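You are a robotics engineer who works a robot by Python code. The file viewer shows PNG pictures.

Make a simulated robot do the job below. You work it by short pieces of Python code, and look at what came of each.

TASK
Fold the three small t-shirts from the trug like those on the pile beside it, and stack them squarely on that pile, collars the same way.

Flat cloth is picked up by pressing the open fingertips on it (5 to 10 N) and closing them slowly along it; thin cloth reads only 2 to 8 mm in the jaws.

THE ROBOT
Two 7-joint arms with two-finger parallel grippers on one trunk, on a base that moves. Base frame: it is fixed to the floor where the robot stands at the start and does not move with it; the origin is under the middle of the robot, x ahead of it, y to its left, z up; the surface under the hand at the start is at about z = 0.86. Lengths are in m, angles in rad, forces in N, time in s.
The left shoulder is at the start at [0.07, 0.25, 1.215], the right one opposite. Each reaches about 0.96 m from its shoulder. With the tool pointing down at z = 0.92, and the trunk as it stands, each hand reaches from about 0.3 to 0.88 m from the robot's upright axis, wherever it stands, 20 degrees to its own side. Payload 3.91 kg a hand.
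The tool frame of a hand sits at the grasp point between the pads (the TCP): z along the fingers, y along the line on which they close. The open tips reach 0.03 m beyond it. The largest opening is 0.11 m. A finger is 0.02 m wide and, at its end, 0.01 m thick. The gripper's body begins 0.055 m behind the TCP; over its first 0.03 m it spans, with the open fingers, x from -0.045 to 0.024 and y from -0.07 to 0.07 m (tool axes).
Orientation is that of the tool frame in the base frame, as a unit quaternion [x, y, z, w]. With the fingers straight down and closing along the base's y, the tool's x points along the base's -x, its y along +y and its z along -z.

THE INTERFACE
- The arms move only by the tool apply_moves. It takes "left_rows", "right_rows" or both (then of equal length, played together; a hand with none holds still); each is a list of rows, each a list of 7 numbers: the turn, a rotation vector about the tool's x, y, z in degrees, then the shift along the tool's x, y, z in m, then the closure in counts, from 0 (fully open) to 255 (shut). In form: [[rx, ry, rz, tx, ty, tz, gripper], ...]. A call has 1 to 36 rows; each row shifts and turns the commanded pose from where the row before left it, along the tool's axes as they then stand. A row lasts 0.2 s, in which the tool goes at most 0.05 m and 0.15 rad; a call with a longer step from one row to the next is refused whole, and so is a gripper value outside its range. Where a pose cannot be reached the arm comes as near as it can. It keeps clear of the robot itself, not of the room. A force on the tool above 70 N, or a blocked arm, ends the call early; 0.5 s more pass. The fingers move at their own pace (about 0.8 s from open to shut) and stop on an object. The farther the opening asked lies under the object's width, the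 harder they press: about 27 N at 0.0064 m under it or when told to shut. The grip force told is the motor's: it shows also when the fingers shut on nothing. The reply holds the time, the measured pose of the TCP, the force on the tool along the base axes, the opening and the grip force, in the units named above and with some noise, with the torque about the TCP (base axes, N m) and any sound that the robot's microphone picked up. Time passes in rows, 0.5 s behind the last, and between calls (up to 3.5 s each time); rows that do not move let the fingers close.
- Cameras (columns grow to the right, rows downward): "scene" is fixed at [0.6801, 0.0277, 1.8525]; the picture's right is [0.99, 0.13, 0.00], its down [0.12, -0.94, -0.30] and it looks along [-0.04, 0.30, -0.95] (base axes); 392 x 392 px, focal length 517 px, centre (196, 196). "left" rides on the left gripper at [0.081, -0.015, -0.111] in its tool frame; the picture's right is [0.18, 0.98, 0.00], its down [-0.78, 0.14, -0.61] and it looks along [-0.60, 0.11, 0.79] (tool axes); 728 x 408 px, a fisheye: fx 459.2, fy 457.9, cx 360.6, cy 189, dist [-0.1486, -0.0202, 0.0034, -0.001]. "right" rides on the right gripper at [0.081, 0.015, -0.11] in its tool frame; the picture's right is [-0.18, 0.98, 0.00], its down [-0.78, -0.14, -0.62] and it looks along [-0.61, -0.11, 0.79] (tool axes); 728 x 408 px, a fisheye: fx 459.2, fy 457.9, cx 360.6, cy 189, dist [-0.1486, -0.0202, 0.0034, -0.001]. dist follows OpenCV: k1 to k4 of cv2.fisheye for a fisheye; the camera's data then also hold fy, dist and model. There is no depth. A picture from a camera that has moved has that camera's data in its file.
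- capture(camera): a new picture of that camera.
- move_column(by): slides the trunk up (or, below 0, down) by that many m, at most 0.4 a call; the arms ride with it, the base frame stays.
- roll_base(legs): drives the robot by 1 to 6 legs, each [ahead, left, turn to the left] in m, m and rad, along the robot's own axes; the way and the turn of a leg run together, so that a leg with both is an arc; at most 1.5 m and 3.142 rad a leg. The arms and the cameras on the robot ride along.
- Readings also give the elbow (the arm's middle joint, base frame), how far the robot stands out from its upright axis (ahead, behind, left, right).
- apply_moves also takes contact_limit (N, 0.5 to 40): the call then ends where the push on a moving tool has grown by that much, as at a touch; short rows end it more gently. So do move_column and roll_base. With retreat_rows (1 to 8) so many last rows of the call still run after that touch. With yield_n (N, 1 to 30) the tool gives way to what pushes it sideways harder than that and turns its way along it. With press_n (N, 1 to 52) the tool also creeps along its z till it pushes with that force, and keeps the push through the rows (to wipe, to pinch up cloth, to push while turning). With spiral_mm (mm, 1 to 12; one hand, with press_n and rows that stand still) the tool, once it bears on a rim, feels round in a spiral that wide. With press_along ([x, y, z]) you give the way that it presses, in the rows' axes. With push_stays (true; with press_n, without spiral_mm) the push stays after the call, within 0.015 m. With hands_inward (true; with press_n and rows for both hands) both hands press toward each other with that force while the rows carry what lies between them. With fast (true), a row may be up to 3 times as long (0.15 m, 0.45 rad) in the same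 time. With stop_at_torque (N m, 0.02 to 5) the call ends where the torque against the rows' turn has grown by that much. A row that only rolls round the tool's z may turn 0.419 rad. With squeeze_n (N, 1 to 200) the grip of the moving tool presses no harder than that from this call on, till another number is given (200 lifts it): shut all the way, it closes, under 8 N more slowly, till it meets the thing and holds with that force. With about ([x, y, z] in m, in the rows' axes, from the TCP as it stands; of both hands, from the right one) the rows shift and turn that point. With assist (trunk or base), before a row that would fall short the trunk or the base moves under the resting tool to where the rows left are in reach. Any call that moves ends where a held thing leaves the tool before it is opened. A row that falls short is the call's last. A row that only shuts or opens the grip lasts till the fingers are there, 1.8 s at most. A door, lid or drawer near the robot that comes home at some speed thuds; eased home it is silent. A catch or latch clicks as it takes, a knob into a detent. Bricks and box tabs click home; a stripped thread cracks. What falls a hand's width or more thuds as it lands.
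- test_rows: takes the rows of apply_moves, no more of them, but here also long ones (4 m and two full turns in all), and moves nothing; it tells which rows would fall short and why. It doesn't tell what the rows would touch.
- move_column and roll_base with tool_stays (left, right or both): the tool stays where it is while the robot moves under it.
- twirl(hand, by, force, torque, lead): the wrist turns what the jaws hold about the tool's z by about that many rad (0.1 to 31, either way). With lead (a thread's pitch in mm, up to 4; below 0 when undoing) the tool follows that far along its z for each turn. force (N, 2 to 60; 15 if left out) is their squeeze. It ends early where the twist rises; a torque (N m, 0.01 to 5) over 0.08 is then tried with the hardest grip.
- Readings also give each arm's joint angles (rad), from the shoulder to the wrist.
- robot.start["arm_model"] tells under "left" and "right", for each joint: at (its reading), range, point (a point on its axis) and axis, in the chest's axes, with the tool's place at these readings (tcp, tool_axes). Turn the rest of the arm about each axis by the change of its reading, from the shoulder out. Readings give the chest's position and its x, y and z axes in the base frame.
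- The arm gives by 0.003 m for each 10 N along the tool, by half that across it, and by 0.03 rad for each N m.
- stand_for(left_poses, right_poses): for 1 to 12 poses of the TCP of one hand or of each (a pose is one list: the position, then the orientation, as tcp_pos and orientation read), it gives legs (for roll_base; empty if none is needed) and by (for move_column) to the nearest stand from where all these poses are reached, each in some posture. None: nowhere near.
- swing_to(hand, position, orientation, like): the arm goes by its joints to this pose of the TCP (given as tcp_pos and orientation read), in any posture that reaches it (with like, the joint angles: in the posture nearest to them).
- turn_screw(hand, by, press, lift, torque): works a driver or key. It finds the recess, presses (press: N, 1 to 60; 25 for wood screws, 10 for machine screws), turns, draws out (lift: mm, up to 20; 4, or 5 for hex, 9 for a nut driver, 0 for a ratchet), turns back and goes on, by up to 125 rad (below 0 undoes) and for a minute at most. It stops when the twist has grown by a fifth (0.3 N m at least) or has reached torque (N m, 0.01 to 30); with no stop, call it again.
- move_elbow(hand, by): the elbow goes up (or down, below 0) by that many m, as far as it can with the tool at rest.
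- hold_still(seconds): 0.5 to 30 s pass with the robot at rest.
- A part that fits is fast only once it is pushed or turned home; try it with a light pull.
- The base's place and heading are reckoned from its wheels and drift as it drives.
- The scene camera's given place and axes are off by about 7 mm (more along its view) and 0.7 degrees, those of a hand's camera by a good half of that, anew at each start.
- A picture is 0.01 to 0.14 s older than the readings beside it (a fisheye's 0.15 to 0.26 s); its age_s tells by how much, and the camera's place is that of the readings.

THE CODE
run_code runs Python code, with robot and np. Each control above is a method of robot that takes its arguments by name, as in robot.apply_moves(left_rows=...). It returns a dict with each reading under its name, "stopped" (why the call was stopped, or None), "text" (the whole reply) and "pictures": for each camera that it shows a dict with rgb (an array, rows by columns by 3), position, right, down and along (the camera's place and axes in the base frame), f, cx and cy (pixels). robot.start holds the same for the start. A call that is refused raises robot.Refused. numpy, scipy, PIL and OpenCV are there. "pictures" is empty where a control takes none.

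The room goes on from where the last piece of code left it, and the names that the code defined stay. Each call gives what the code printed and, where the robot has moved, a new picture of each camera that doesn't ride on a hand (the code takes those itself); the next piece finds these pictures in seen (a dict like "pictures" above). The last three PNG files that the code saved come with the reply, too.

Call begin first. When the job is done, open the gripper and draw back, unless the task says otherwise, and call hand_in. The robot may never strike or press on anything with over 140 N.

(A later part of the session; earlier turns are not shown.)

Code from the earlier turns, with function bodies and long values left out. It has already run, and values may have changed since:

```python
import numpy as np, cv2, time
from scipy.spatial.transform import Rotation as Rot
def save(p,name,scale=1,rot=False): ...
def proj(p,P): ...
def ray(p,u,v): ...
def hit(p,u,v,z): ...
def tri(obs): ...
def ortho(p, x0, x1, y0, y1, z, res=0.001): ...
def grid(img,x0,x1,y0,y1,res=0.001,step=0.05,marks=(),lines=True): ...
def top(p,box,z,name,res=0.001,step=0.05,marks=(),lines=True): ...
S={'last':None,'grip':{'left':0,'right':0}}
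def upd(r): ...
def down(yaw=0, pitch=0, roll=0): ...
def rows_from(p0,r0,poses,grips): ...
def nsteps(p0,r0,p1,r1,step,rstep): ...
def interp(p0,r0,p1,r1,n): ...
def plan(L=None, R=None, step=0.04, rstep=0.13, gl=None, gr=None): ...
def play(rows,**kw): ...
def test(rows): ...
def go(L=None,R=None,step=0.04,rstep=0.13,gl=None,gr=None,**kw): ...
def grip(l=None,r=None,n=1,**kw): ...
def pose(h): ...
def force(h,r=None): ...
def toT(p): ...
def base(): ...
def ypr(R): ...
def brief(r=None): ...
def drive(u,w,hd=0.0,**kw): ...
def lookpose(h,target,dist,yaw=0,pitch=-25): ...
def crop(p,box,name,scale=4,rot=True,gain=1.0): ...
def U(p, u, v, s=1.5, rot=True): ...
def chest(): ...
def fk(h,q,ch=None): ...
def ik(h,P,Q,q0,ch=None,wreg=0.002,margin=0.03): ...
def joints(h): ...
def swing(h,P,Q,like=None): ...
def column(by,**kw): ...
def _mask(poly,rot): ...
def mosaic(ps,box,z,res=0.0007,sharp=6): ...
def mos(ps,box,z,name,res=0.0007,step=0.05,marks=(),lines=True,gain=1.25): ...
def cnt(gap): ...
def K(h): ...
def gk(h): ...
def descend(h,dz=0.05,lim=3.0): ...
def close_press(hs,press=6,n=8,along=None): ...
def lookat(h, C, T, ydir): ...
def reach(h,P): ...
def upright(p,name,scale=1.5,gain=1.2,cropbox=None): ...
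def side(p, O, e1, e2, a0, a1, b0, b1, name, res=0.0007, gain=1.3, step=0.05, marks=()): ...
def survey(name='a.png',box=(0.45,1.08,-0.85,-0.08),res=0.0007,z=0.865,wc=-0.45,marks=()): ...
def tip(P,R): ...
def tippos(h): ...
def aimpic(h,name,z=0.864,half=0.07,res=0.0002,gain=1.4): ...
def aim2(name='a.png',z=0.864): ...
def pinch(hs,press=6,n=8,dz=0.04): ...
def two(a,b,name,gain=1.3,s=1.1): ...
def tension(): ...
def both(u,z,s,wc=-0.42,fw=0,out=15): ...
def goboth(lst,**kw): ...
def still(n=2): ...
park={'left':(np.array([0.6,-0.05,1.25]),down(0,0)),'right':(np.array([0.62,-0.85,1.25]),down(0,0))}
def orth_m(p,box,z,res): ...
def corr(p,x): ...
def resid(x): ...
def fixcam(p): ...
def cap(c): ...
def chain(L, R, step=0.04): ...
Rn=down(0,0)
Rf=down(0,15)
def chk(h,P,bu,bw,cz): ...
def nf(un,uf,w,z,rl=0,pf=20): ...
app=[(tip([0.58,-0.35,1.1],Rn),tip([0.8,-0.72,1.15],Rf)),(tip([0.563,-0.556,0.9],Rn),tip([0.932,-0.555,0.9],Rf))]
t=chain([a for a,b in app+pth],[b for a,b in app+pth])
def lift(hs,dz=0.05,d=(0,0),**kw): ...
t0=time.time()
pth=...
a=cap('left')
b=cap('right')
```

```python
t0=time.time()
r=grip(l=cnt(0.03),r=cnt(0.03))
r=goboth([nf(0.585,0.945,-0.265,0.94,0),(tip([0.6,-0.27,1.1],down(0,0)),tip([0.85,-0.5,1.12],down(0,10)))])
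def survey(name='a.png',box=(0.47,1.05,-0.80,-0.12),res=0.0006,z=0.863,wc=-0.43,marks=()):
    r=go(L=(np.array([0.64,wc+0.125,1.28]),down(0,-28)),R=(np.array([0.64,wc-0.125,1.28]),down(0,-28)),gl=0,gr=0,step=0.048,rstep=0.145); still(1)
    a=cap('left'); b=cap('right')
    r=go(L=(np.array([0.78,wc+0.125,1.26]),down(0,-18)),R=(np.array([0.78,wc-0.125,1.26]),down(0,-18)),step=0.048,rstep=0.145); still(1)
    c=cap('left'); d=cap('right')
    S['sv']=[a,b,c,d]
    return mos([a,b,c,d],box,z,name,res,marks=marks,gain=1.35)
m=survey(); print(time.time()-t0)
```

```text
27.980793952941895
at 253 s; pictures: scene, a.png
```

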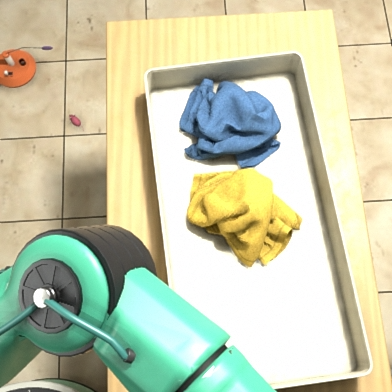

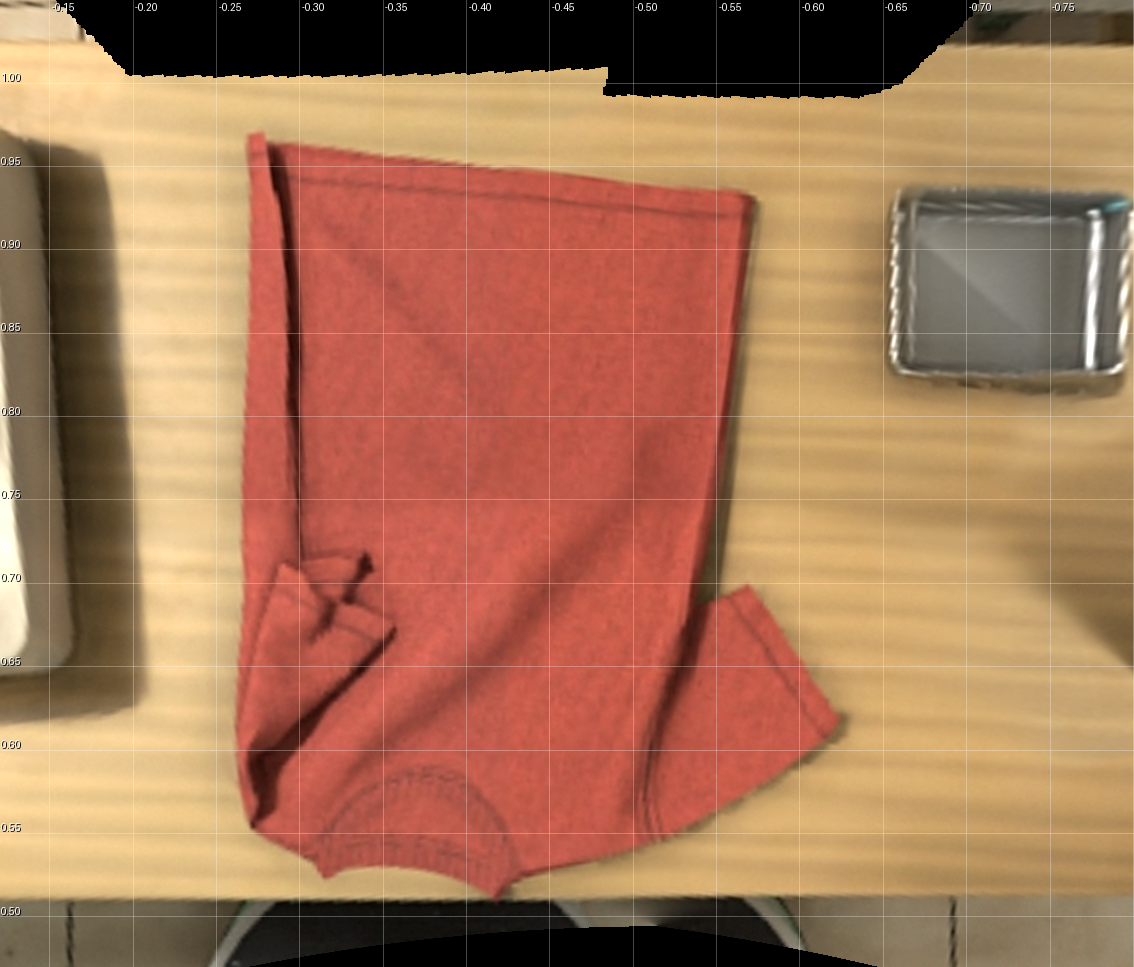

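```python
t0=time.time()
P=lookpose('right',[0.55,-0.37,0.862],0.22,-90,-10); print(P[0])
r=go(L=park['left'],R=[(np.array([0.6,-0.55,1.15]),down(-40,-10)),P][0],step=0.048,rstep=0.145)
r=go(R=P,step=0.048,rstep=0.145); still(); a=cap('right'); save(np.clip(a['rgb']*1.4,0,255),'a.png',2,True)
P=lookpose('right',[0.55,-0.37,0.862],0.22,0,15); print(P[0]); t=test(plan(R=P)); print(t)
if 'every' in t:
    r=go(R=P,step=0.048,rstep=0.145); still(); b=cap('right'); save(np.clip(b['rgb']*1.4,0,255),'b.png',2,True)
P=lookpose('right',[0.89,-1.03,0.89],0.22,-10,0); print(P[0]); W=[(np.array([0.62,-0.7,1.1]),down(0,0)),P]; t=test(plan(R=W)); print(t)
if 'every' in t:
    r=go(R=W,step=0.048,rstep=0.145); still(); c=cap('right'); save(np.clip(c['rgb']*1.4,0,255),'c.png',2,True)
```

```text
[ 0.5481763  -0.36280643  0.94846247]
[ 0.50693979 -0.3718237   0.93732148]
every row is in reach
[ 0.86792071 -1.02795865  0.97389976]
right hand would fall short: row 21 (row 21: joint 7 at its end (1 is at the shoulder); short by 0.008 m and 0.0 rad; another posture of the arm reaches the last pose; with assist the robot looks for a place from which the rows are in reach)
at 262 s; pictures: scene, a.png, b.png
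```

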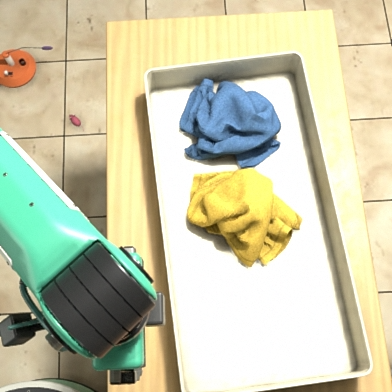

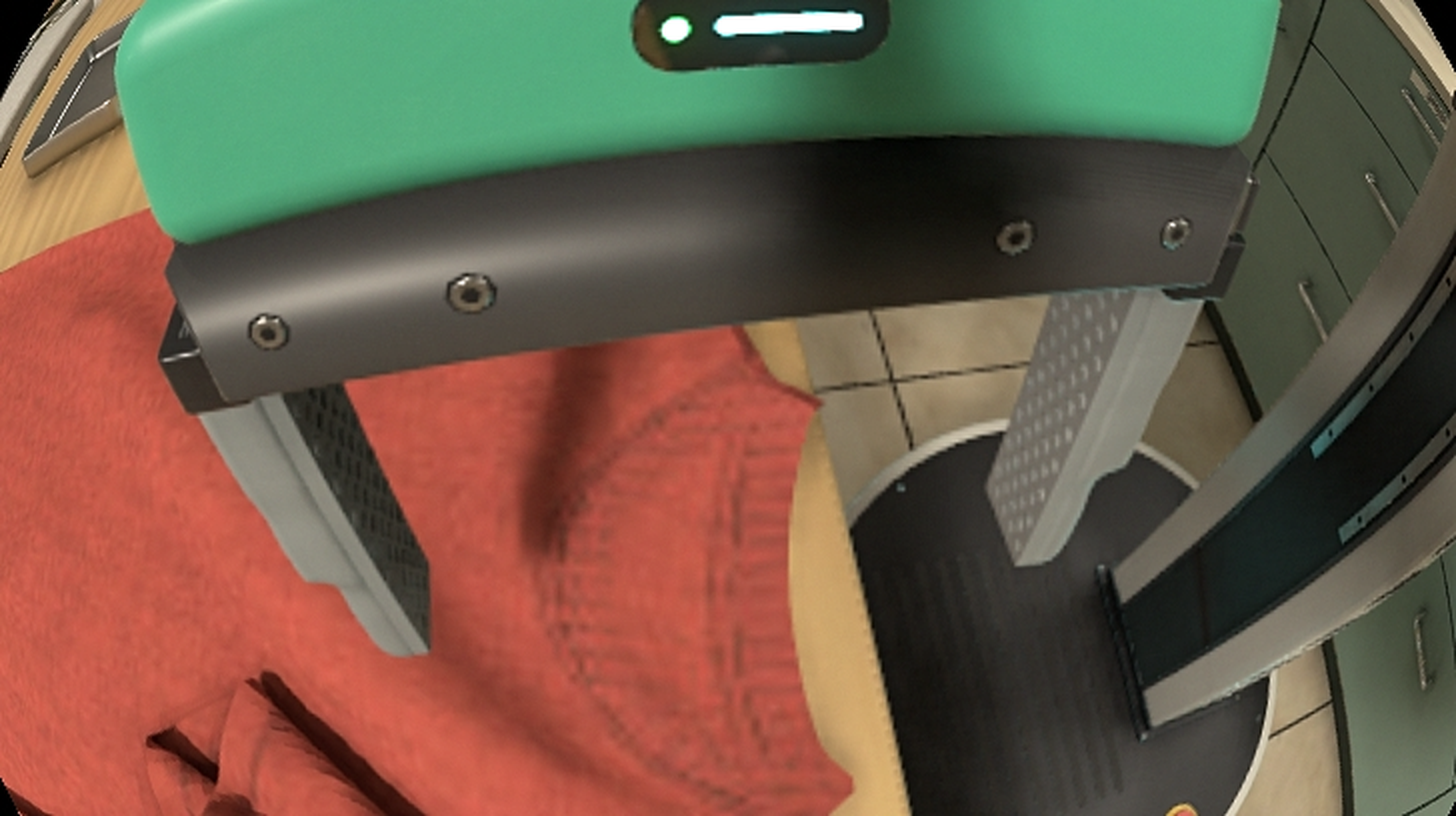

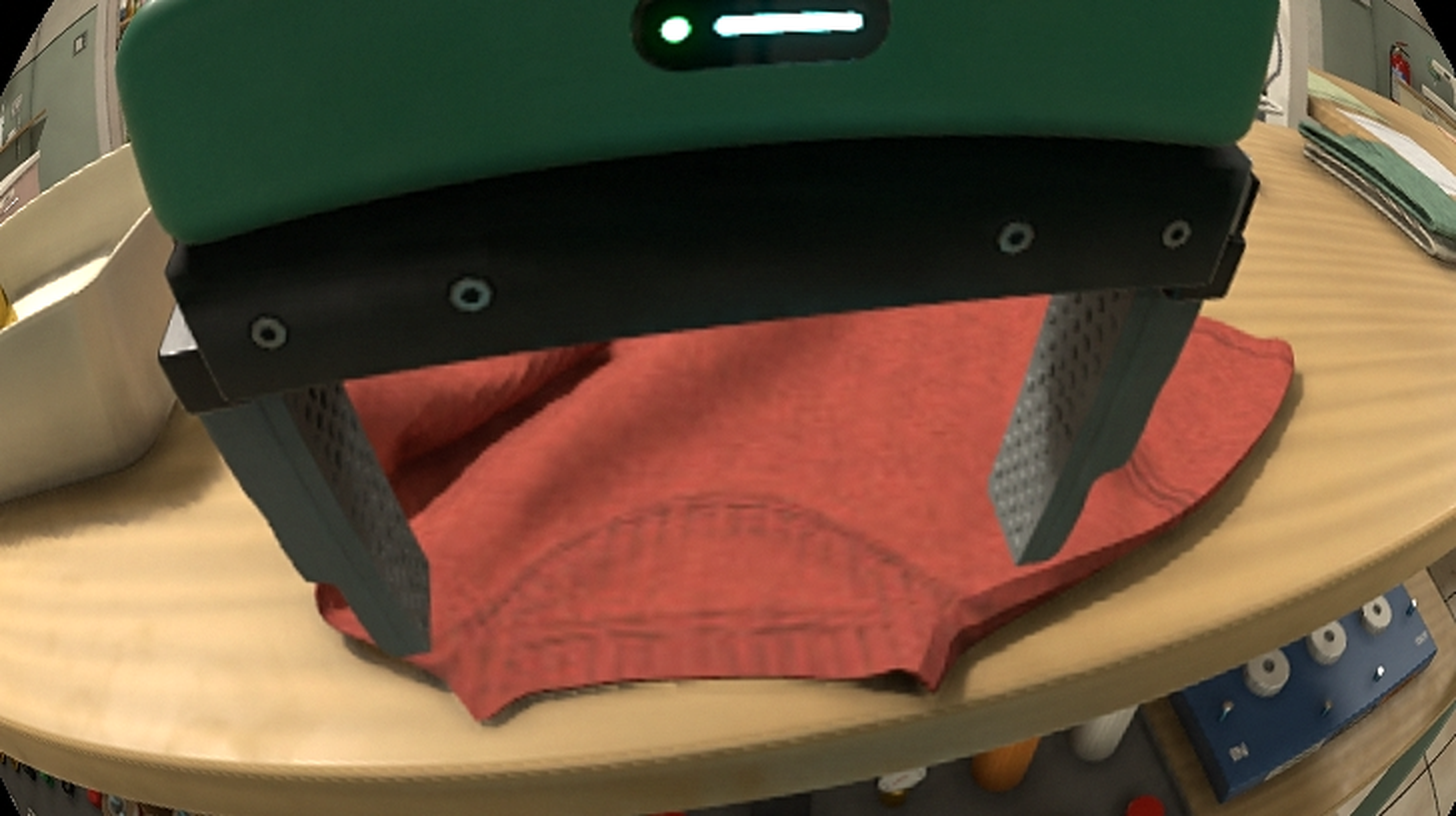

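```python
P=lookpose('right',[0.89,-1.03,0.89],0.22,-30,5); print(P[0]); W=[(np.array([0.55,-0.45,1.08]),down(0,10)),(np.array([0.65,-0.75,1.1]),down(-20,0)),P]; t=test(plan(R=W)); print(t)
if 'every' in t:
    r=go(R=W,step=0.048,rstep=0.145); still(); c=cap('right'); save(np.clip(c['rgb']*1.4,0,255),'a.png',2,True)
    P=lookpose('right',[0.90,-1.03,0.89],0.22,-110,10); t=test(plan(R=P)); print(t)
    if 'every' in t:
        r=go(R=P,step=0.048,rstep=0.145); still(); d=cap('right'); save(np.clip(d['rgb']*1.4,0,255),'b.png',2,True)
```

```text
[ 0.86369058 -1.01691607  0.9716545 ]
every row is in reach
every row is in reach
at 271 s; pictures: scene, a.png, b.png
```

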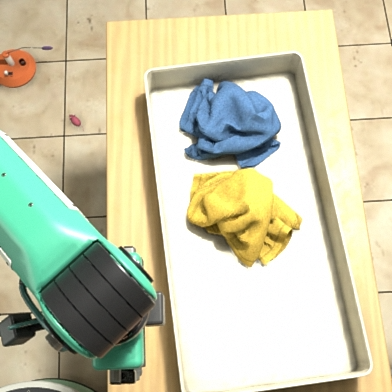

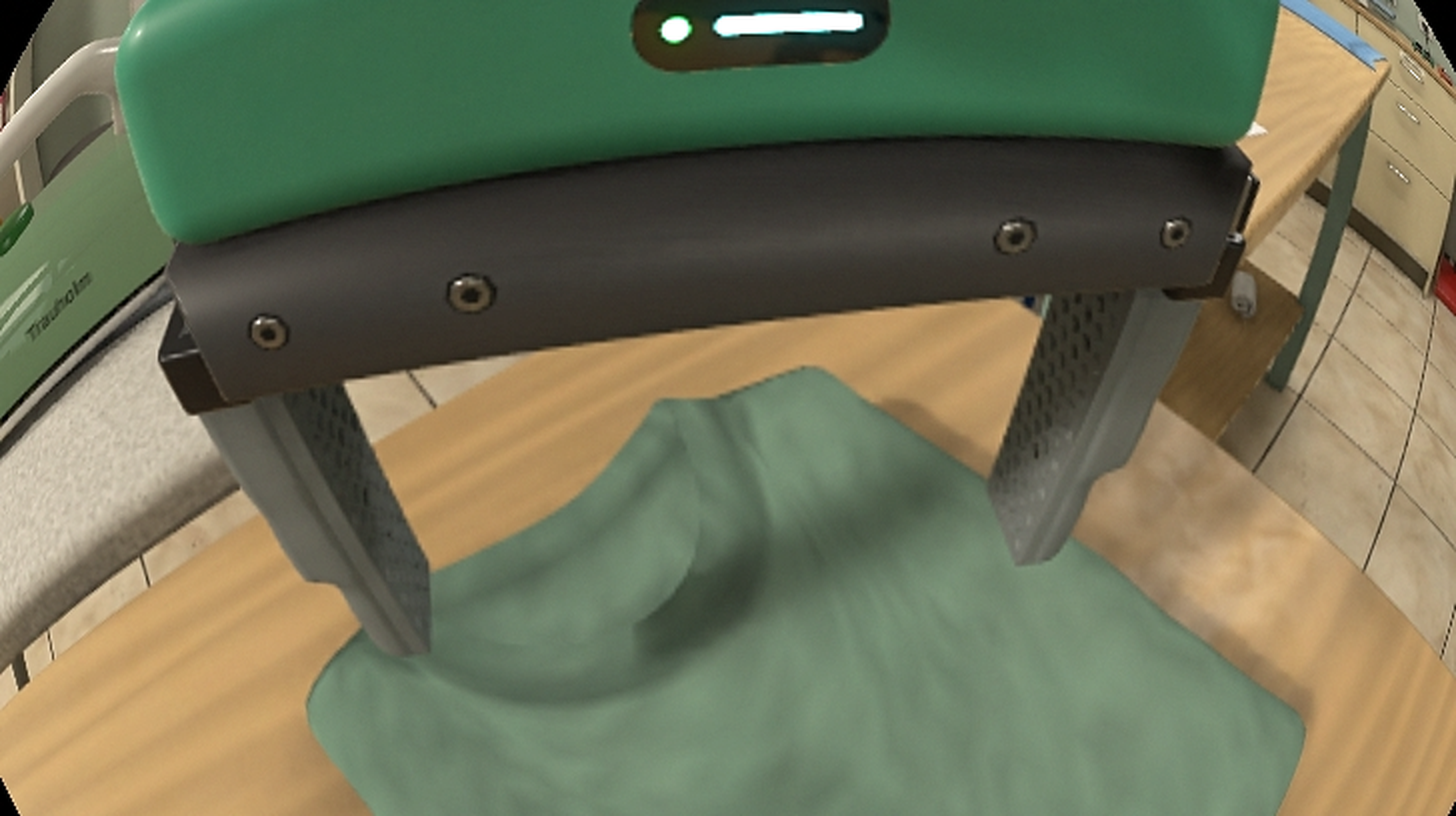

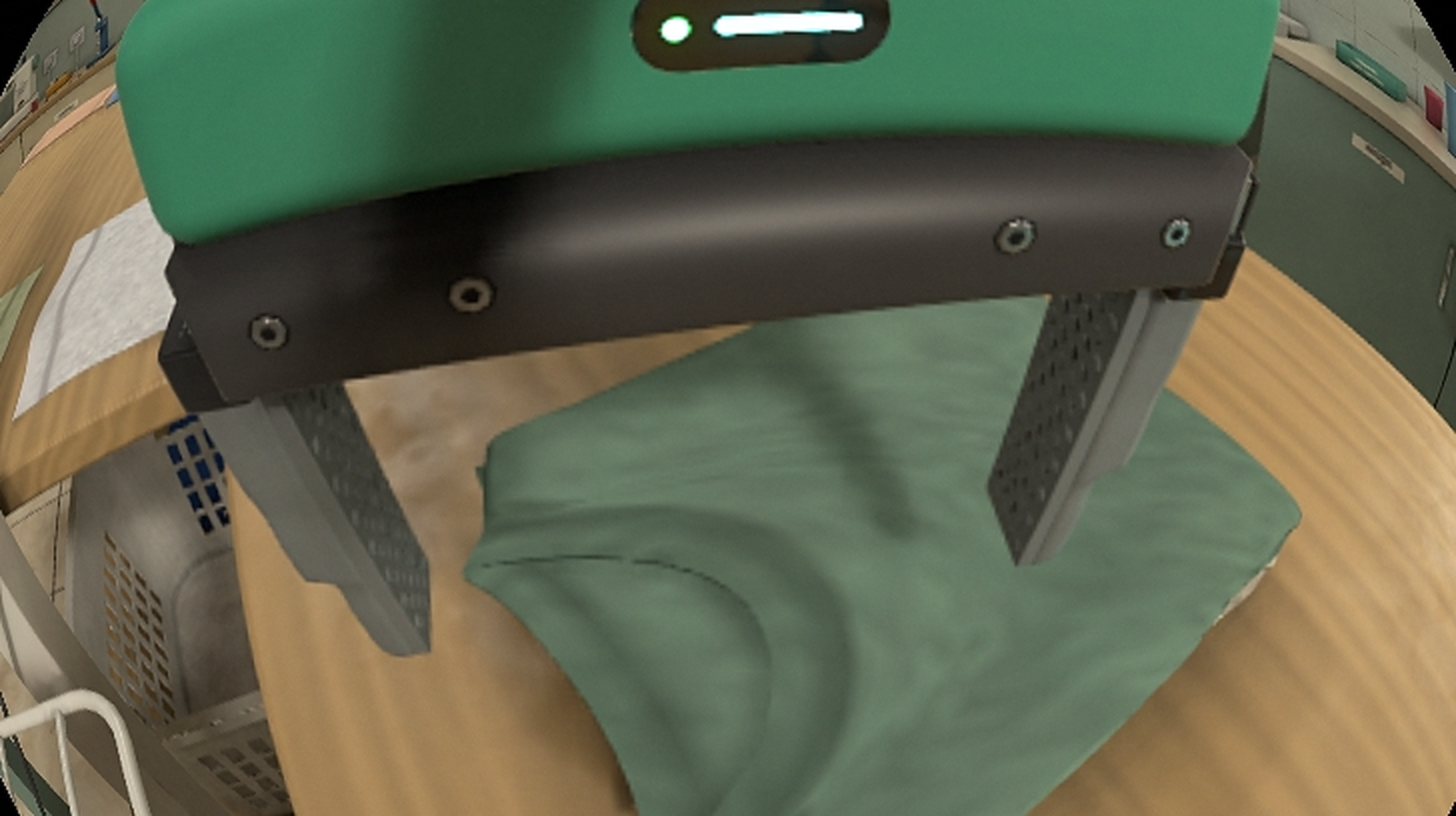

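```python
t0=time.time()
r=go(R=[(np.array([0.8,-0.9,1.1]),down(-60,0)),(np.array([0.75,-0.75,1.15]),down(0,0))],step=0.048,rstep=0.145)
r=drive(0.175,-0.49); brief()
def NF(near,pn,pf,zn,zf=None,rl=0,pfar=15,yn=0,yf=0):
    a=tip([pn[0],pn[1],zn],down(yn,0,rl)); b=tip([pf[0],pf[1],zn if zf is None else zf],down(yf,pfar,rl))
    return (a,b) if near=='left' else (b,a)
app=[NF('left',(0.6,-0.45),(0.85,-0.65),1.05),NF('left',(0.620,-0.617),(0.917,-0.564),0.89)]
pth=[NF('left',(0.625,-0.70),(0.94,-0.60),0.875)]
t=chain([a for a,b in app+pth],[b for a,b in app+pth]); print(t)
if 'every row' in t:
    r=goboth(app,gl=cnt(0.04),gr=cnt(0.04)); still(); brief(); aim2(z=0.862)
```

```text
t=276.6 stopped=None base=[ 0.177 -0.492 -0.001] chest z=1.246
 l p=[ 0.5983 -0.1185  1.2478] ypr=[-0.4 -0.1  0.2] F=[-0.1 -0.1  0.3] gap=0.1102 gf=0.0 j=[ 2.35  1.26 -1.88  2.1  -1.15  1.83 -2.3 ]
 r p=[ 0.744  -0.8184  1.1482] ypr=[-0.4 -0.  -0.1] F=[ 1.3  0.6 -0.2] gap=0.1098 gf=0.1 j=[ 2.06  0.98 -1.97  1.79 -1.31  1.53 -2.38]
every row is in reach
t=281.6 stopped=None base=[ 0.177 -0.491 -0.001] chest z=1.247
 l p=[ 0.6187 -0.619   0.9193] ypr=[ 0.3 -0.1  0. ] F=[ 0.3  0.1 -0.8] gap=0.0403 gf=0.0 j=[ 1.68 -0.08 -2.03  1.67 -1.5   1.09 -1.43]
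 r p=[ 0.9095 -0.5651  0.9192] ypr=[ 0.  14.6 -0.1] F=[ 0.5 -1.1 -0.6] gap=0.0400 gf=0.1 j=[ 1.59  0.27 -2.    1.23 -1.65  1.03 -2.1 ]
at 282 s; pictures: scene, a.png
```

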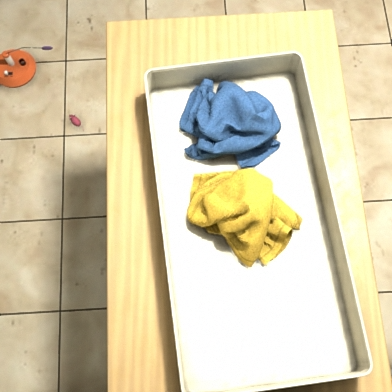

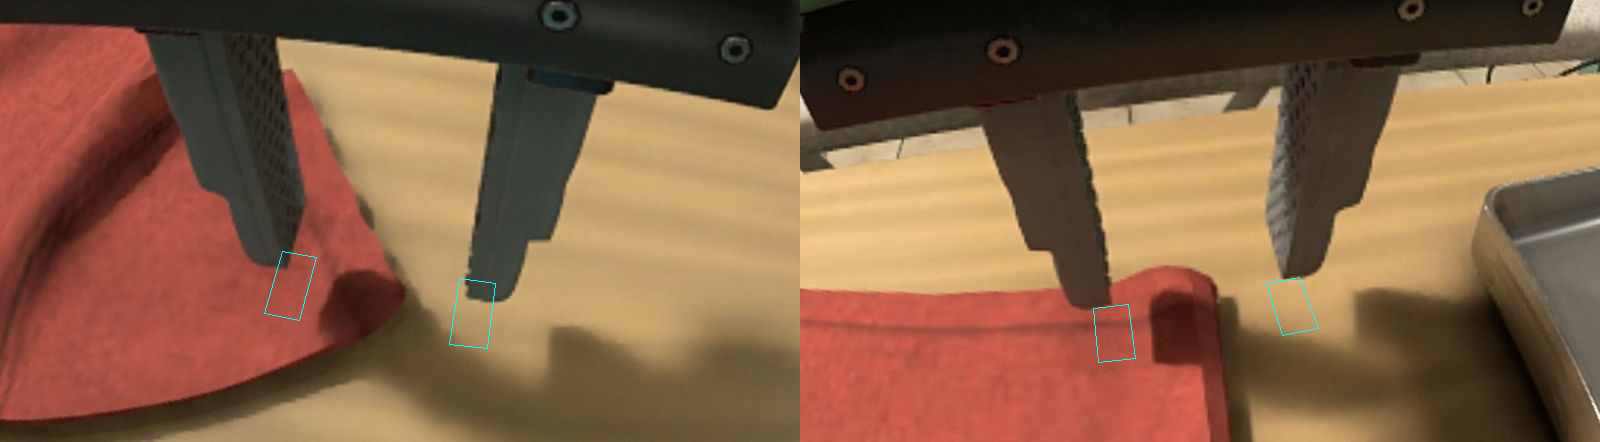

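```python
t0=time.time()
r=pinch(['left','right'],press=6,n=6,dz=0.04); brief()
r=goboth([NF('left',(0.622,-0.625),(0.92,-0.567),0.88),NF('left',(0.635,-0.70),(0.938,-0.602),0.872)],step=0.015); brief()
aim2('b.png')
r=grip(l=cnt(0.03),r=cnt(0.03))
r=lift(['left','right'],0.08)
r=goboth([(tip([0.6,-0.45,1.1],down(0,0)),tip([0.85,-0.65,1.12],down(0,10)))])
m=survey(wc=-0.45); print(time.time()-t0)
```

```text
touch [array([ 0.6198, -0.6185,  0.8647]), array([ 0.9162, -0.5656,  0.8655])] True
t=286.8 stopped=None base=[ 0.177 -0.491 -0.001] chest z=1.247
 l p=[ 0.6189 -0.6187  0.8925] ypr=[ 0.2 -0.   0. ] F=[1.  0.2 7.8] gap=0.0023 gf=27.4 j=[ 1.63 -0.1  -2.06  1.64 -1.54  1.07 -1.43]
 r p=[ 0.9084 -0.5652  0.8942] ypr=[ 0.1 14.9  0.3] F=[-0.2  0.1  4.3] gap=0.0027 gf=24.5 j=[ 1.54  0.26 -2.    1.2  -1.67  1.   -2.11]
t=289.0 stopped=None base=[ 0.177 -0.491 -0.001] chest z=1.246
 l p=[ 0.6357 -0.6995  0.8988] ypr=[ 0.2 -0.   0. ] F=[-1.3  0.7  0.6] gap=0.0023 gf=26.9 j=[ 1.58 -0.26 -2.    1.37 -1.47  1.14 -1.52]
 r p=[ 0.9318 -0.6012  0.8972] ypr=[-0.3 15.2 -0.2] F=[-0.2  0.6 -0.3] gap=0.0024 gf=24.4 j=[ 1.54  0.3  -1.99  1.15 -1.65  1.   -2.2 ]
83.234290599823
at 299 s; pictures: scene, b.png, a.png
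```

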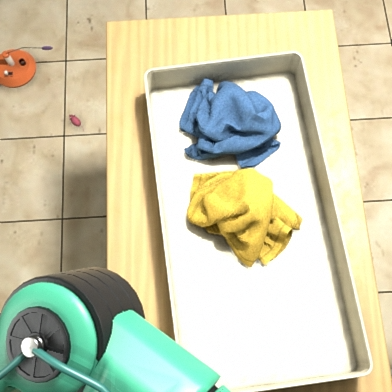

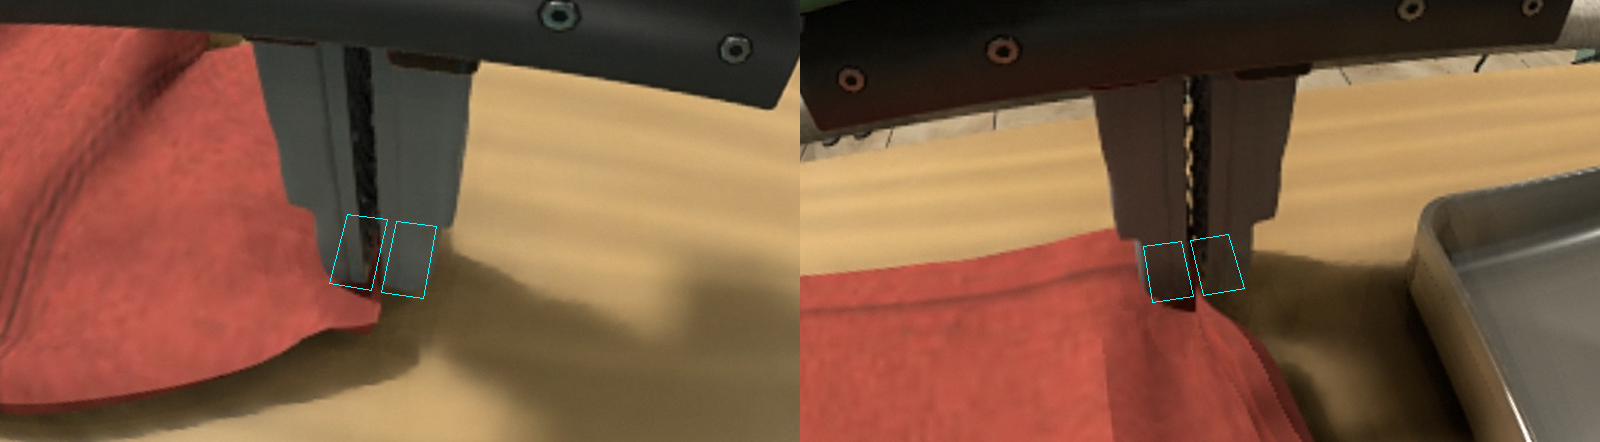

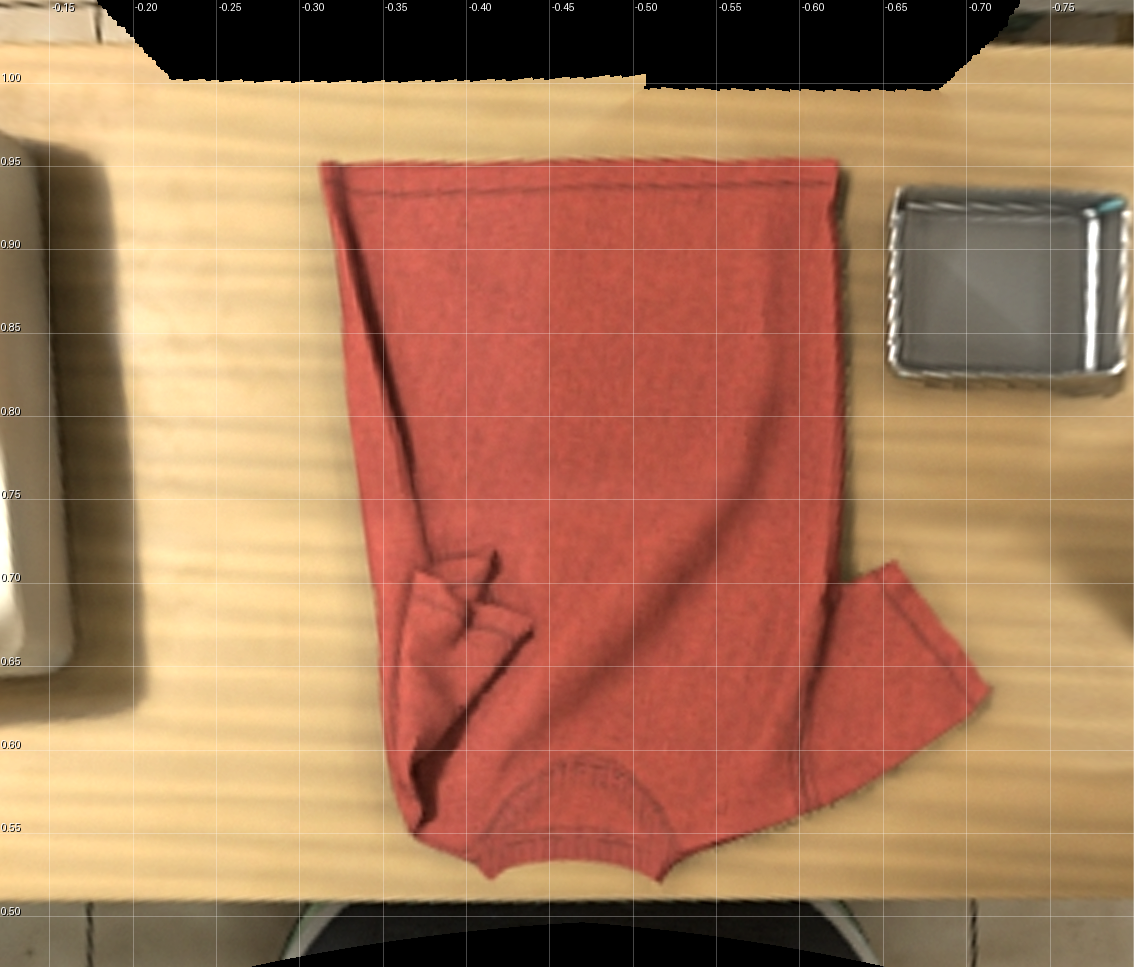

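```python
t0=time.time()
r=go(L=[tip([0.65,-0.40,1.05],down(-38,0)),tip([0.661,-0.424,0.905],down(-38,0))],R=[(np.array([0.7,-0.75,1.2]),down(0,0)),park['right']],gl=cnt(0.04)); still(); brief()
p,im=aimpic('left','a.png',0.868)
```

```text
t=303.3 stopped=None base=[ 0.177 -0.491 -0.001] chest z=1.240
 l p=[ 0.6635 -0.4261  0.9349] ypr=[-37.9   0.2  -0.1] F=[ 0.3 -0.7 -0.2] gap=0.0402 gf=0.0 j=[ 1.69  0.43 -2.02  1.94 -1.62  1.16 -2.31]
 r p=[ 0.6187 -0.8524  1.2512] ypr=[0.2 0.1 0.1] F=[-0.6  0.6 -0.3] gap=0.1097 gf=0.0 j=[ 2.24  1.22 -1.77  2.04 -1.17  1.84 -2.29]
at 303 s; pictures: scene, a.png
```

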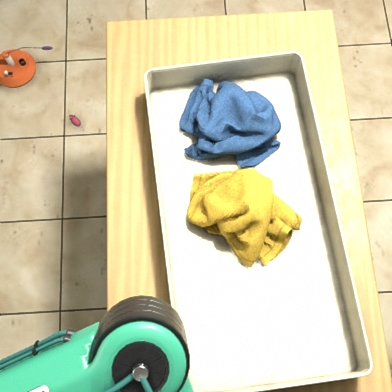

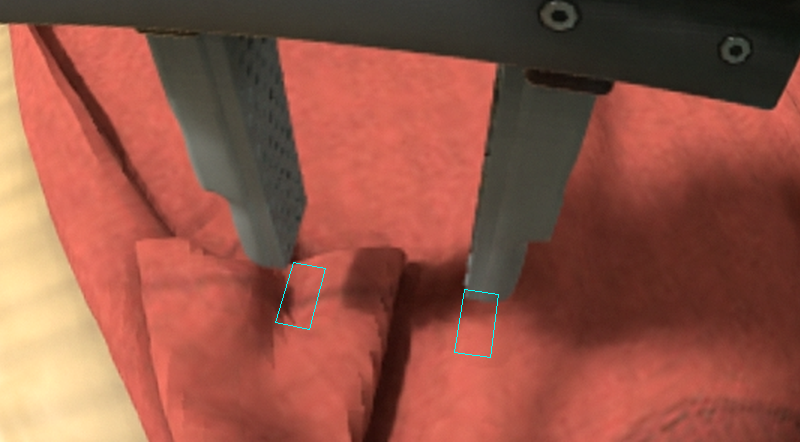

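```python
t0=time.time()
r=go(L=tip([0.663,-0.425,0.8675],down(-38,0)),step=0.012); brief()
def close(hs,n=4):
    rows={}
    for h in hs:
        g0=S['grip'][h]; rows[h]=[[0,0,0,0,0,0,int(round(g0+(255-g0)*k/n))] for k in range(1,n+1)]
    return play(rows)
r=close(['left'],3); brief()
r=lift(['left'],0.04,step=0.02); brief()
p,im=aimpic('left','a.png',0.868); print(time.time()-t0)
```

```text
t=304.5 stopped=None base=[ 0.177 -0.491 -0.001] chest z=1.240
 l p=[ 0.6635 -0.4239  0.8968] ypr=[-37.9   0.   -0.1] F=[0.1 0.4 1.6] gap=0.0402 gf=0.0 j=[ 1.62  0.42 -2.05  1.91 -1.68  1.12 -2.3 ]
 r p=[ 0.6189 -0.8522  1.2513] ypr=[0.2 0.1 0.1] F=[-0.1 -0.4 -0.1] gap=0.1097 gf=0.1 j=[ 2.24  1.22 -1.77  2.04 -1.17  1.84 -2.29]
t=310.8 stopped=None base=[ 0.177 -0.491 -0.001] chest z=1.240
 l p=[ 0.6619 -0.4251  0.8977] ypr=[-37.7  -0.3   0.2] F=[-0.  -0.7  0. ] gap=0.0028 gf=3.4 j=[ 1.63  0.41 -2.05  1.9  -1.68  1.13 -2.3 ]
 r p=[ 0.619  -0.8525  1.2512] ypr=[0.2 0.1 0.1] F=[ 0.  -0.9  0.5] gap=0.1097 gf=0.0 j=[ 2.24  1.22 -1.77  2.04 -1.17  1.84 -2.29]
t=311.8 stopped=None base=[ 0.177 -0.491 -0.001] chest z=1.240
 l p=[ 0.6631 -0.4243  0.9375] ypr=[-37.7  -0.4   0.1] F=[ 0.6 -0.   0. ] gap=0.0028 gf=3.2 j=[ 1.68  0.44 -2.01  1.94 -1.61  1.18 -2.31]
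 r p=[ 0.6188 -0.8525  1.2512] ypr=[0.2 0.1 0.1] F=[0.  0.  0.4] gap=0.1097 gf=0.0 j=[ 2.24  1.22 -1.77  2.04 -1.17  1.84 -2.29]
47.311681032180786
at 312 s; pictures: scene, a.png
```

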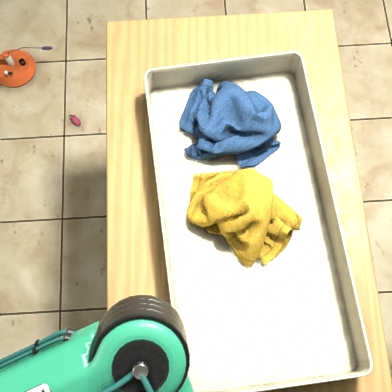

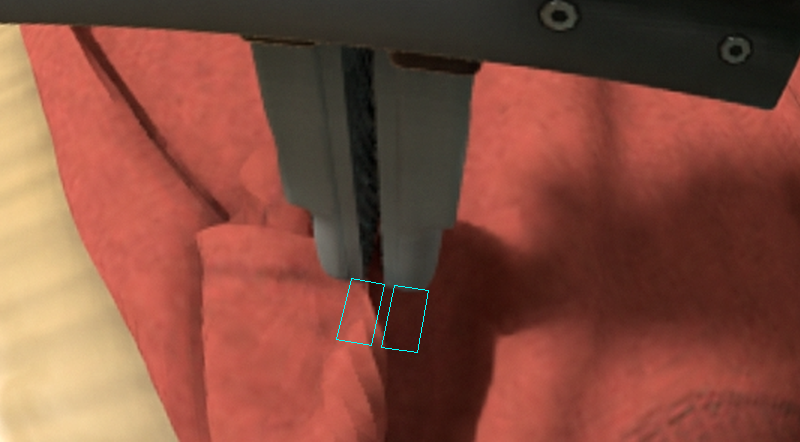

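```python
t0=time.time()
lean=lambda a,R: Rot.from_euler('x',a,degrees=True)*R
W=[tip([0.65,-0.37,0.955],down(-15,0)),tip([0.64,-0.29,0.94],lean(10,down(20,0))),tip([0.628,-0.222,0.878],lean(20,down(40,0)))]
print(test(plan(L=W,step=0.02)))
r=go(L=W,step=0.02); brief()
p,im=aimpic('left','b.png',0.868)
r=grip(l=cnt(0.03))
r=lift(['left'],0.1,(0,-0.0))
m=survey(wc=-0.45); print(time.time()-t0)
```

```text
every row is in reach
t=315.2 stopped=None base=[ 0.177 -0.491 -0.001] chest z=1.234
 l p=[ 0.6287 -0.2314  0.9035] ypr=[38.3 12.9 15.1] F=[ 0.2  0.1 -0.3] gap=0.0028 gf=3.0 j=[ 1.71  0.74 -2.19  2.12 -1.84  1.41 -1.02]
 r p=[ 0.6192 -0.8516  1.2519] ypr=[ 0.2  0.1 -0. ] F=[-0.2 -0.4  0.2] gap=0.1097 gf=0.1 j=[ 2.23  1.22 -1.75  2.04 -1.16  1.86 -2.29]
50.71074914932251
at 323 s; pictures: scene, b.png, a.png
```

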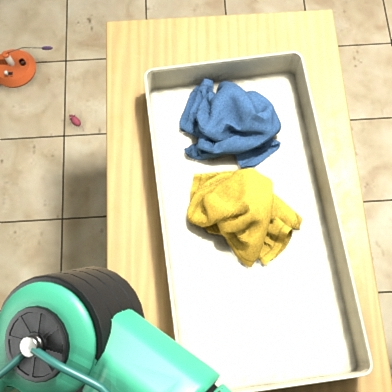

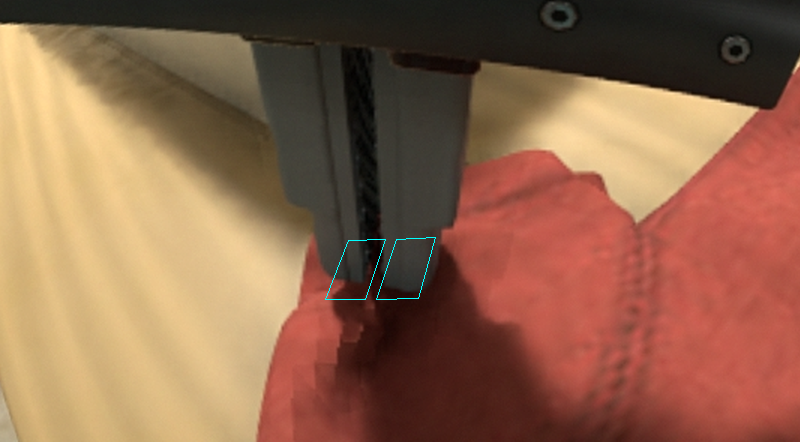

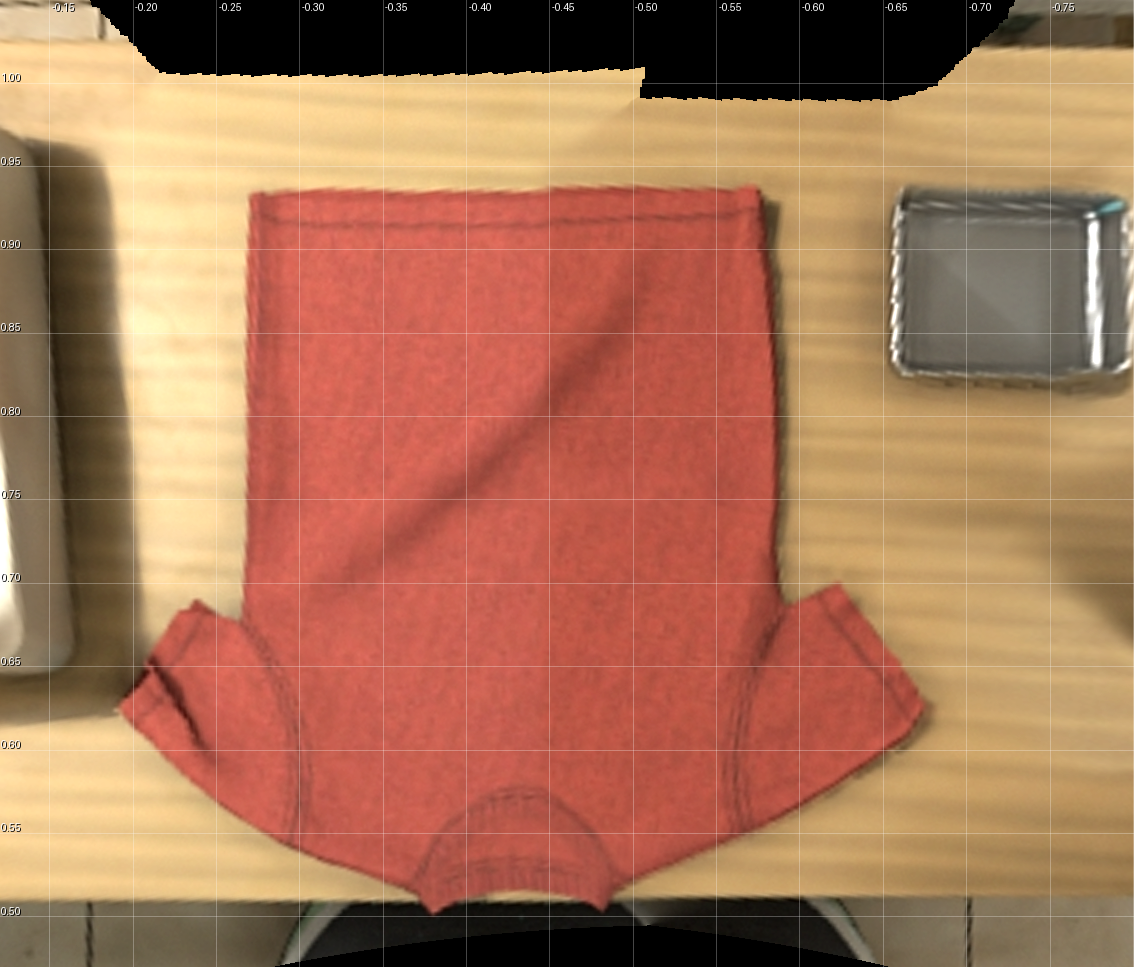

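```python
r=drive(0.177,-0.435); brief()
def foldpath(near,sn,en,sf,ef,rend,hk=0.8,n=8,z0=0.866,z1=0.876,pfar=20,rendf=None):
    out=[]; sn,en,sf,ef=[np.array(v,float) for v in(sn,en,sf,ef)]
    rendf=rend if rendf is None else rendf
    for k in range(1,n+1):
        a=np.pi*k/n; f=(1-np.cos(a))/2
        pn=sn+(en-sn)*f; pf=sf+(ef-sf)*f
        zn=z0+(z1-z0)*f+hk*np.linalg.norm(en-sn)/2*np.sin(a); zf=z0+(z1-z0)*f+hk*np.linalg.norm(ef-sf)/2*np.sin(a)
        g=max(0,(k/n-0.25)/0.75)
        A=tip([pn[0],pn[1],zn],lean(rend*g,down(0,0))); B=tip([pf[0],pf[1],zf],lean(rendf*g,down(0,pfar)))
        out.append((A,B) if near=='left' else (B,A))
    return out
for near in('left','right'):
    app=[NF(near,(0.6,-0.3 if near=='left' else -0.6),(0.85,-0.6 if near=='left' else -0.35),1.1,pfar=20),NF(near,(0.626,-0.668),(0.918,-0.57),0.89,pfar=20)]
    pth=foldpath(near,(0.626,-0.668),(0.626,-0.38),(0.918,-0.57),(0.918,-0.469),-35)
    print(near,chain([a for a,b in app+pth],[b for a,b in app+pth]))
```

```text
t=324.5 stopped=None base=[ 0.173 -0.427  0.003] chest z=1.239
 l p=[ 0.7814 -0.2648  1.2611] ypr=[  0.1 -17.9  -0.1] F=[-0.1 -0.1  0.9] gap=0.1100 gf=0.1 j=[ 2.06  0.48 -1.84  1.33 -0.91  1.86 -2.29]
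 r p=[ 0.7809 -0.5139  1.2595] ypr=[ -0.1 -18.4  -0.2] F=[0.1 0.7 1.1] gap=0.1097 gf=0.0 j=[ 2.02  0.34 -1.77  1.27 -0.9   1.85 -2.19]
left every row is in reach
right every row is in reach
at 324 s; pictures: scene
```

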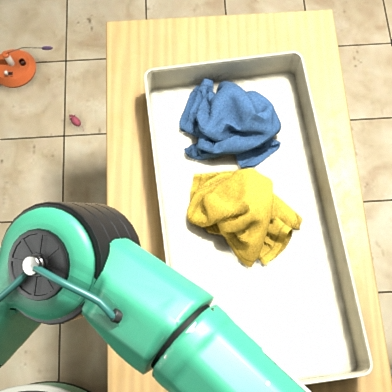

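```python
near='left'
app=[NF(near,(0.6,-0.35),(0.85,-0.62),1.1,pfar=20),NF(near,(0.626,-0.6),(0.9,-0.57),0.98,pfar=20),NF(near,(0.626,-0.668),(0.918,-0.57),0.89,pfar=20)]
r=goboth(app,gl=cnt(0.04),gr=cnt(0.04)); still(); brief(); aim2(z=0.862)
```

```text
t=330.0 stopped=None base=[ 0.173 -0.428  0.003] chest z=1.235
 l p=[ 0.6248 -0.6687  0.9172] ypr=[-0.2  0.   0.1] F=[ 0.1 -0.2 -0.2] gap=0.0403 gf=0.0 j=[ 1.63 -0.32 -1.97  1.34 -1.42  1.18 -1.52]
 r p=[ 0.9079 -0.575   0.9169] ypr=[-0.  20.   0.1] F=[ 0.4 -0.4 -0.1] gap=0.0397 gf=0.0 j=[ 1.63  0.42 -2.04  1.38 -1.77  0.95 -2.06]
at 330 s; pictures: scene, a.png
```

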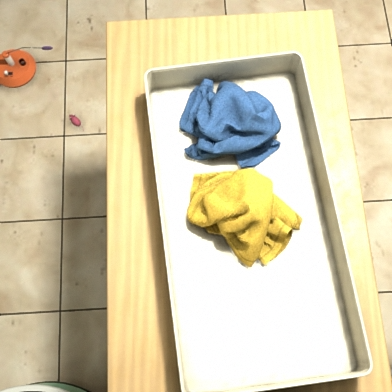

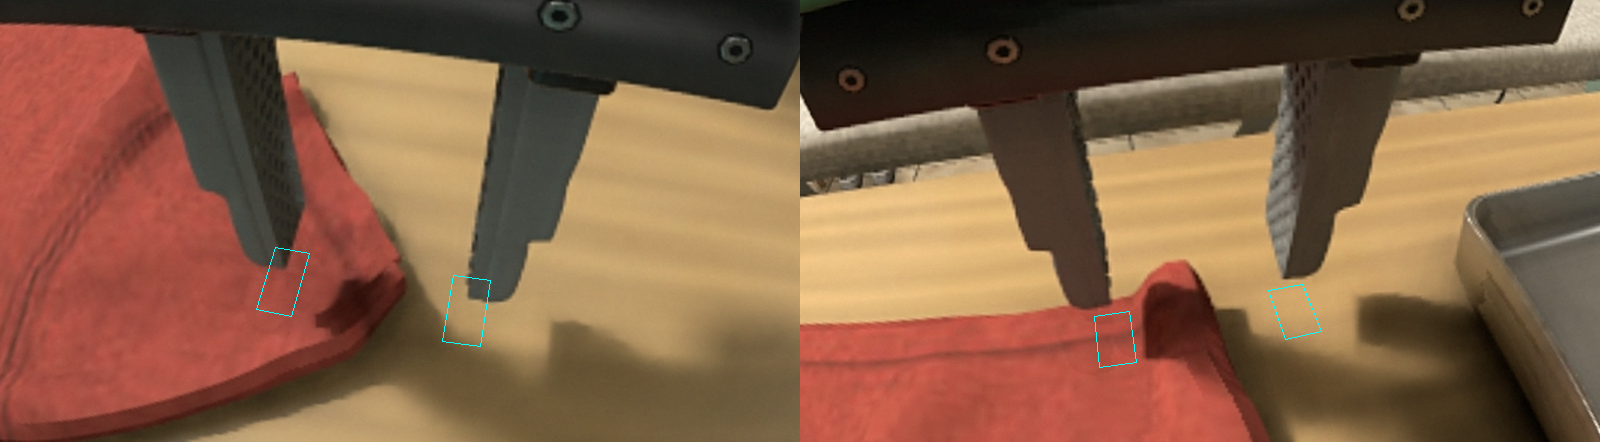

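```python
t0=time.time()
r=pinch(['left','right'],press=6,n=6,dz=0.04); brief()
pth=foldpath(near,(0.626,-0.668),(0.626,-0.382),(0.918,-0.574),(0.918,-0.472),-35)
r=goboth(pth,step=0.025); brief()
a=cap('left'); b=cap('right'); two(a,b,'b.png'); print(time.time()-t0)
```

```text
touch [array([ 0.625 , -0.6686,  0.8651]), array([ 0.9178, -0.5727,  0.8663])] True
t=335.2 stopped=None base=[ 0.173 -0.428  0.003] chest z=1.233
 l p=[ 0.6258 -0.6685  0.8939] ypr=[-0.1  0.1  0.2] F=[0.7 0.3 7.9] gap=0.0025 gf=26.6 j=[ 1.59 -0.34 -2.    1.31 -1.44  1.16 -1.53]
 r p=[ 0.9089 -0.5715  0.8937] ypr=[ 0.2 20.   0.2] F=[0.2 0.2 4.2] gap=0.0026 gf=27.1 j=[ 1.59  0.41 -2.05  1.35 -1.78  0.93 -2.06]
t=340.8 stopped=None base=[ 0.173 -0.428  0.003] chest z=1.228
 l p=[ 0.6265 -0.3664  0.8969] ypr=[  0.1   0.1 -35. ] F=[ 0.5 -1.4  0.1] gap=0.0025 gf=27.8 j=[ 1.52  0.73 -2.02  2.09 -1.71  0.57 -1.82]
 r p=[ 0.9088 -0.4566  0.8965] ypr=[ 11.6  16.  -36.9] F=[ 0.6 -0.1  0. ] gap=0.0026 gf=26.8 j=[ 1.57 -0.12 -2.2   0.95 -1.8   1.43 -2.07]
78.51277542114258
at 341 s; pictures: scene, b.png
```

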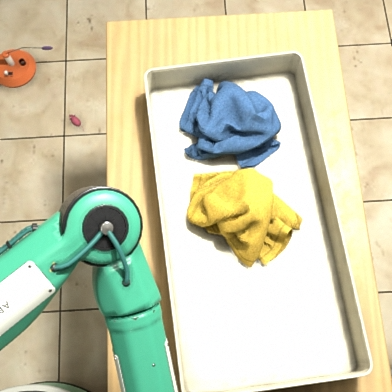

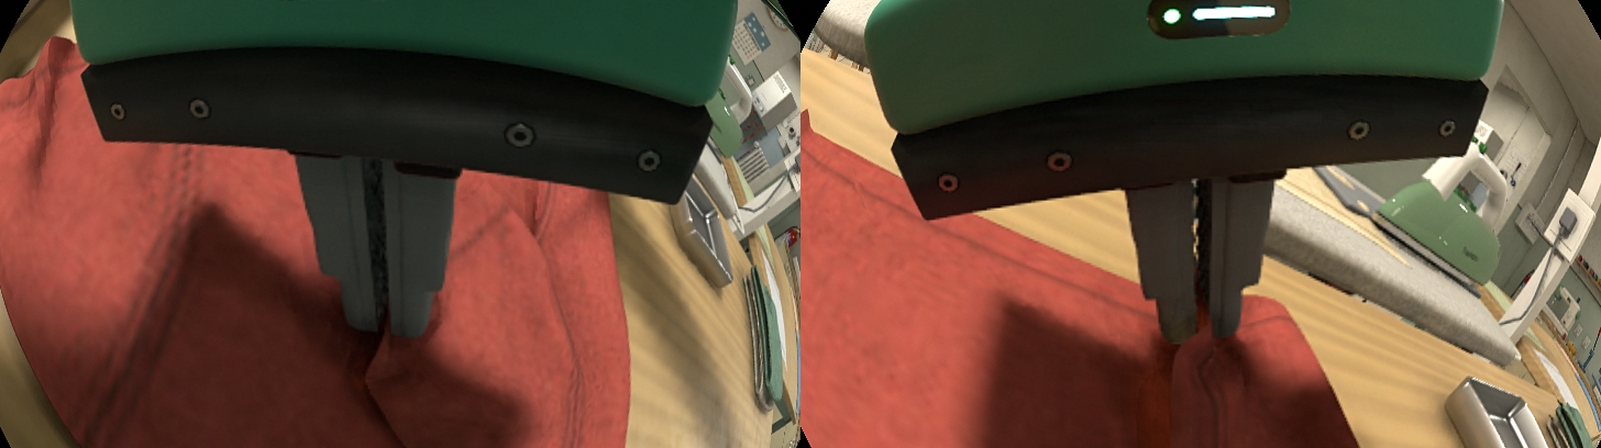

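```python
t0=time.time()
def release(hs,gap=0.02,up=0.004,back=0.04,rise=0.06):
    r=go(**{K(h):(pose(h)[0]+[0,0,up],pose(h)[1]) for h in hs},**{gk(h):cnt(gap) for h in hs})
    W={}
    for h in hs:
        p,q=pose(h); b=p-q.apply([0,0,back]); W[K(h)]=[(b,q),(b+[0,0,rise],q)]
    return go(**W,step=0.02)
r=release(['left','right'])
r=goboth([(tip([0.6,-0.3,1.1],down(0,0)),tip([0.85,-0.55,1.12],down(0,10)))])
m=survey(wc=-0.43); print(time.time()-t0)
```

```text
26.263155221939087
at 351 s; pictures: scene, a.png
```

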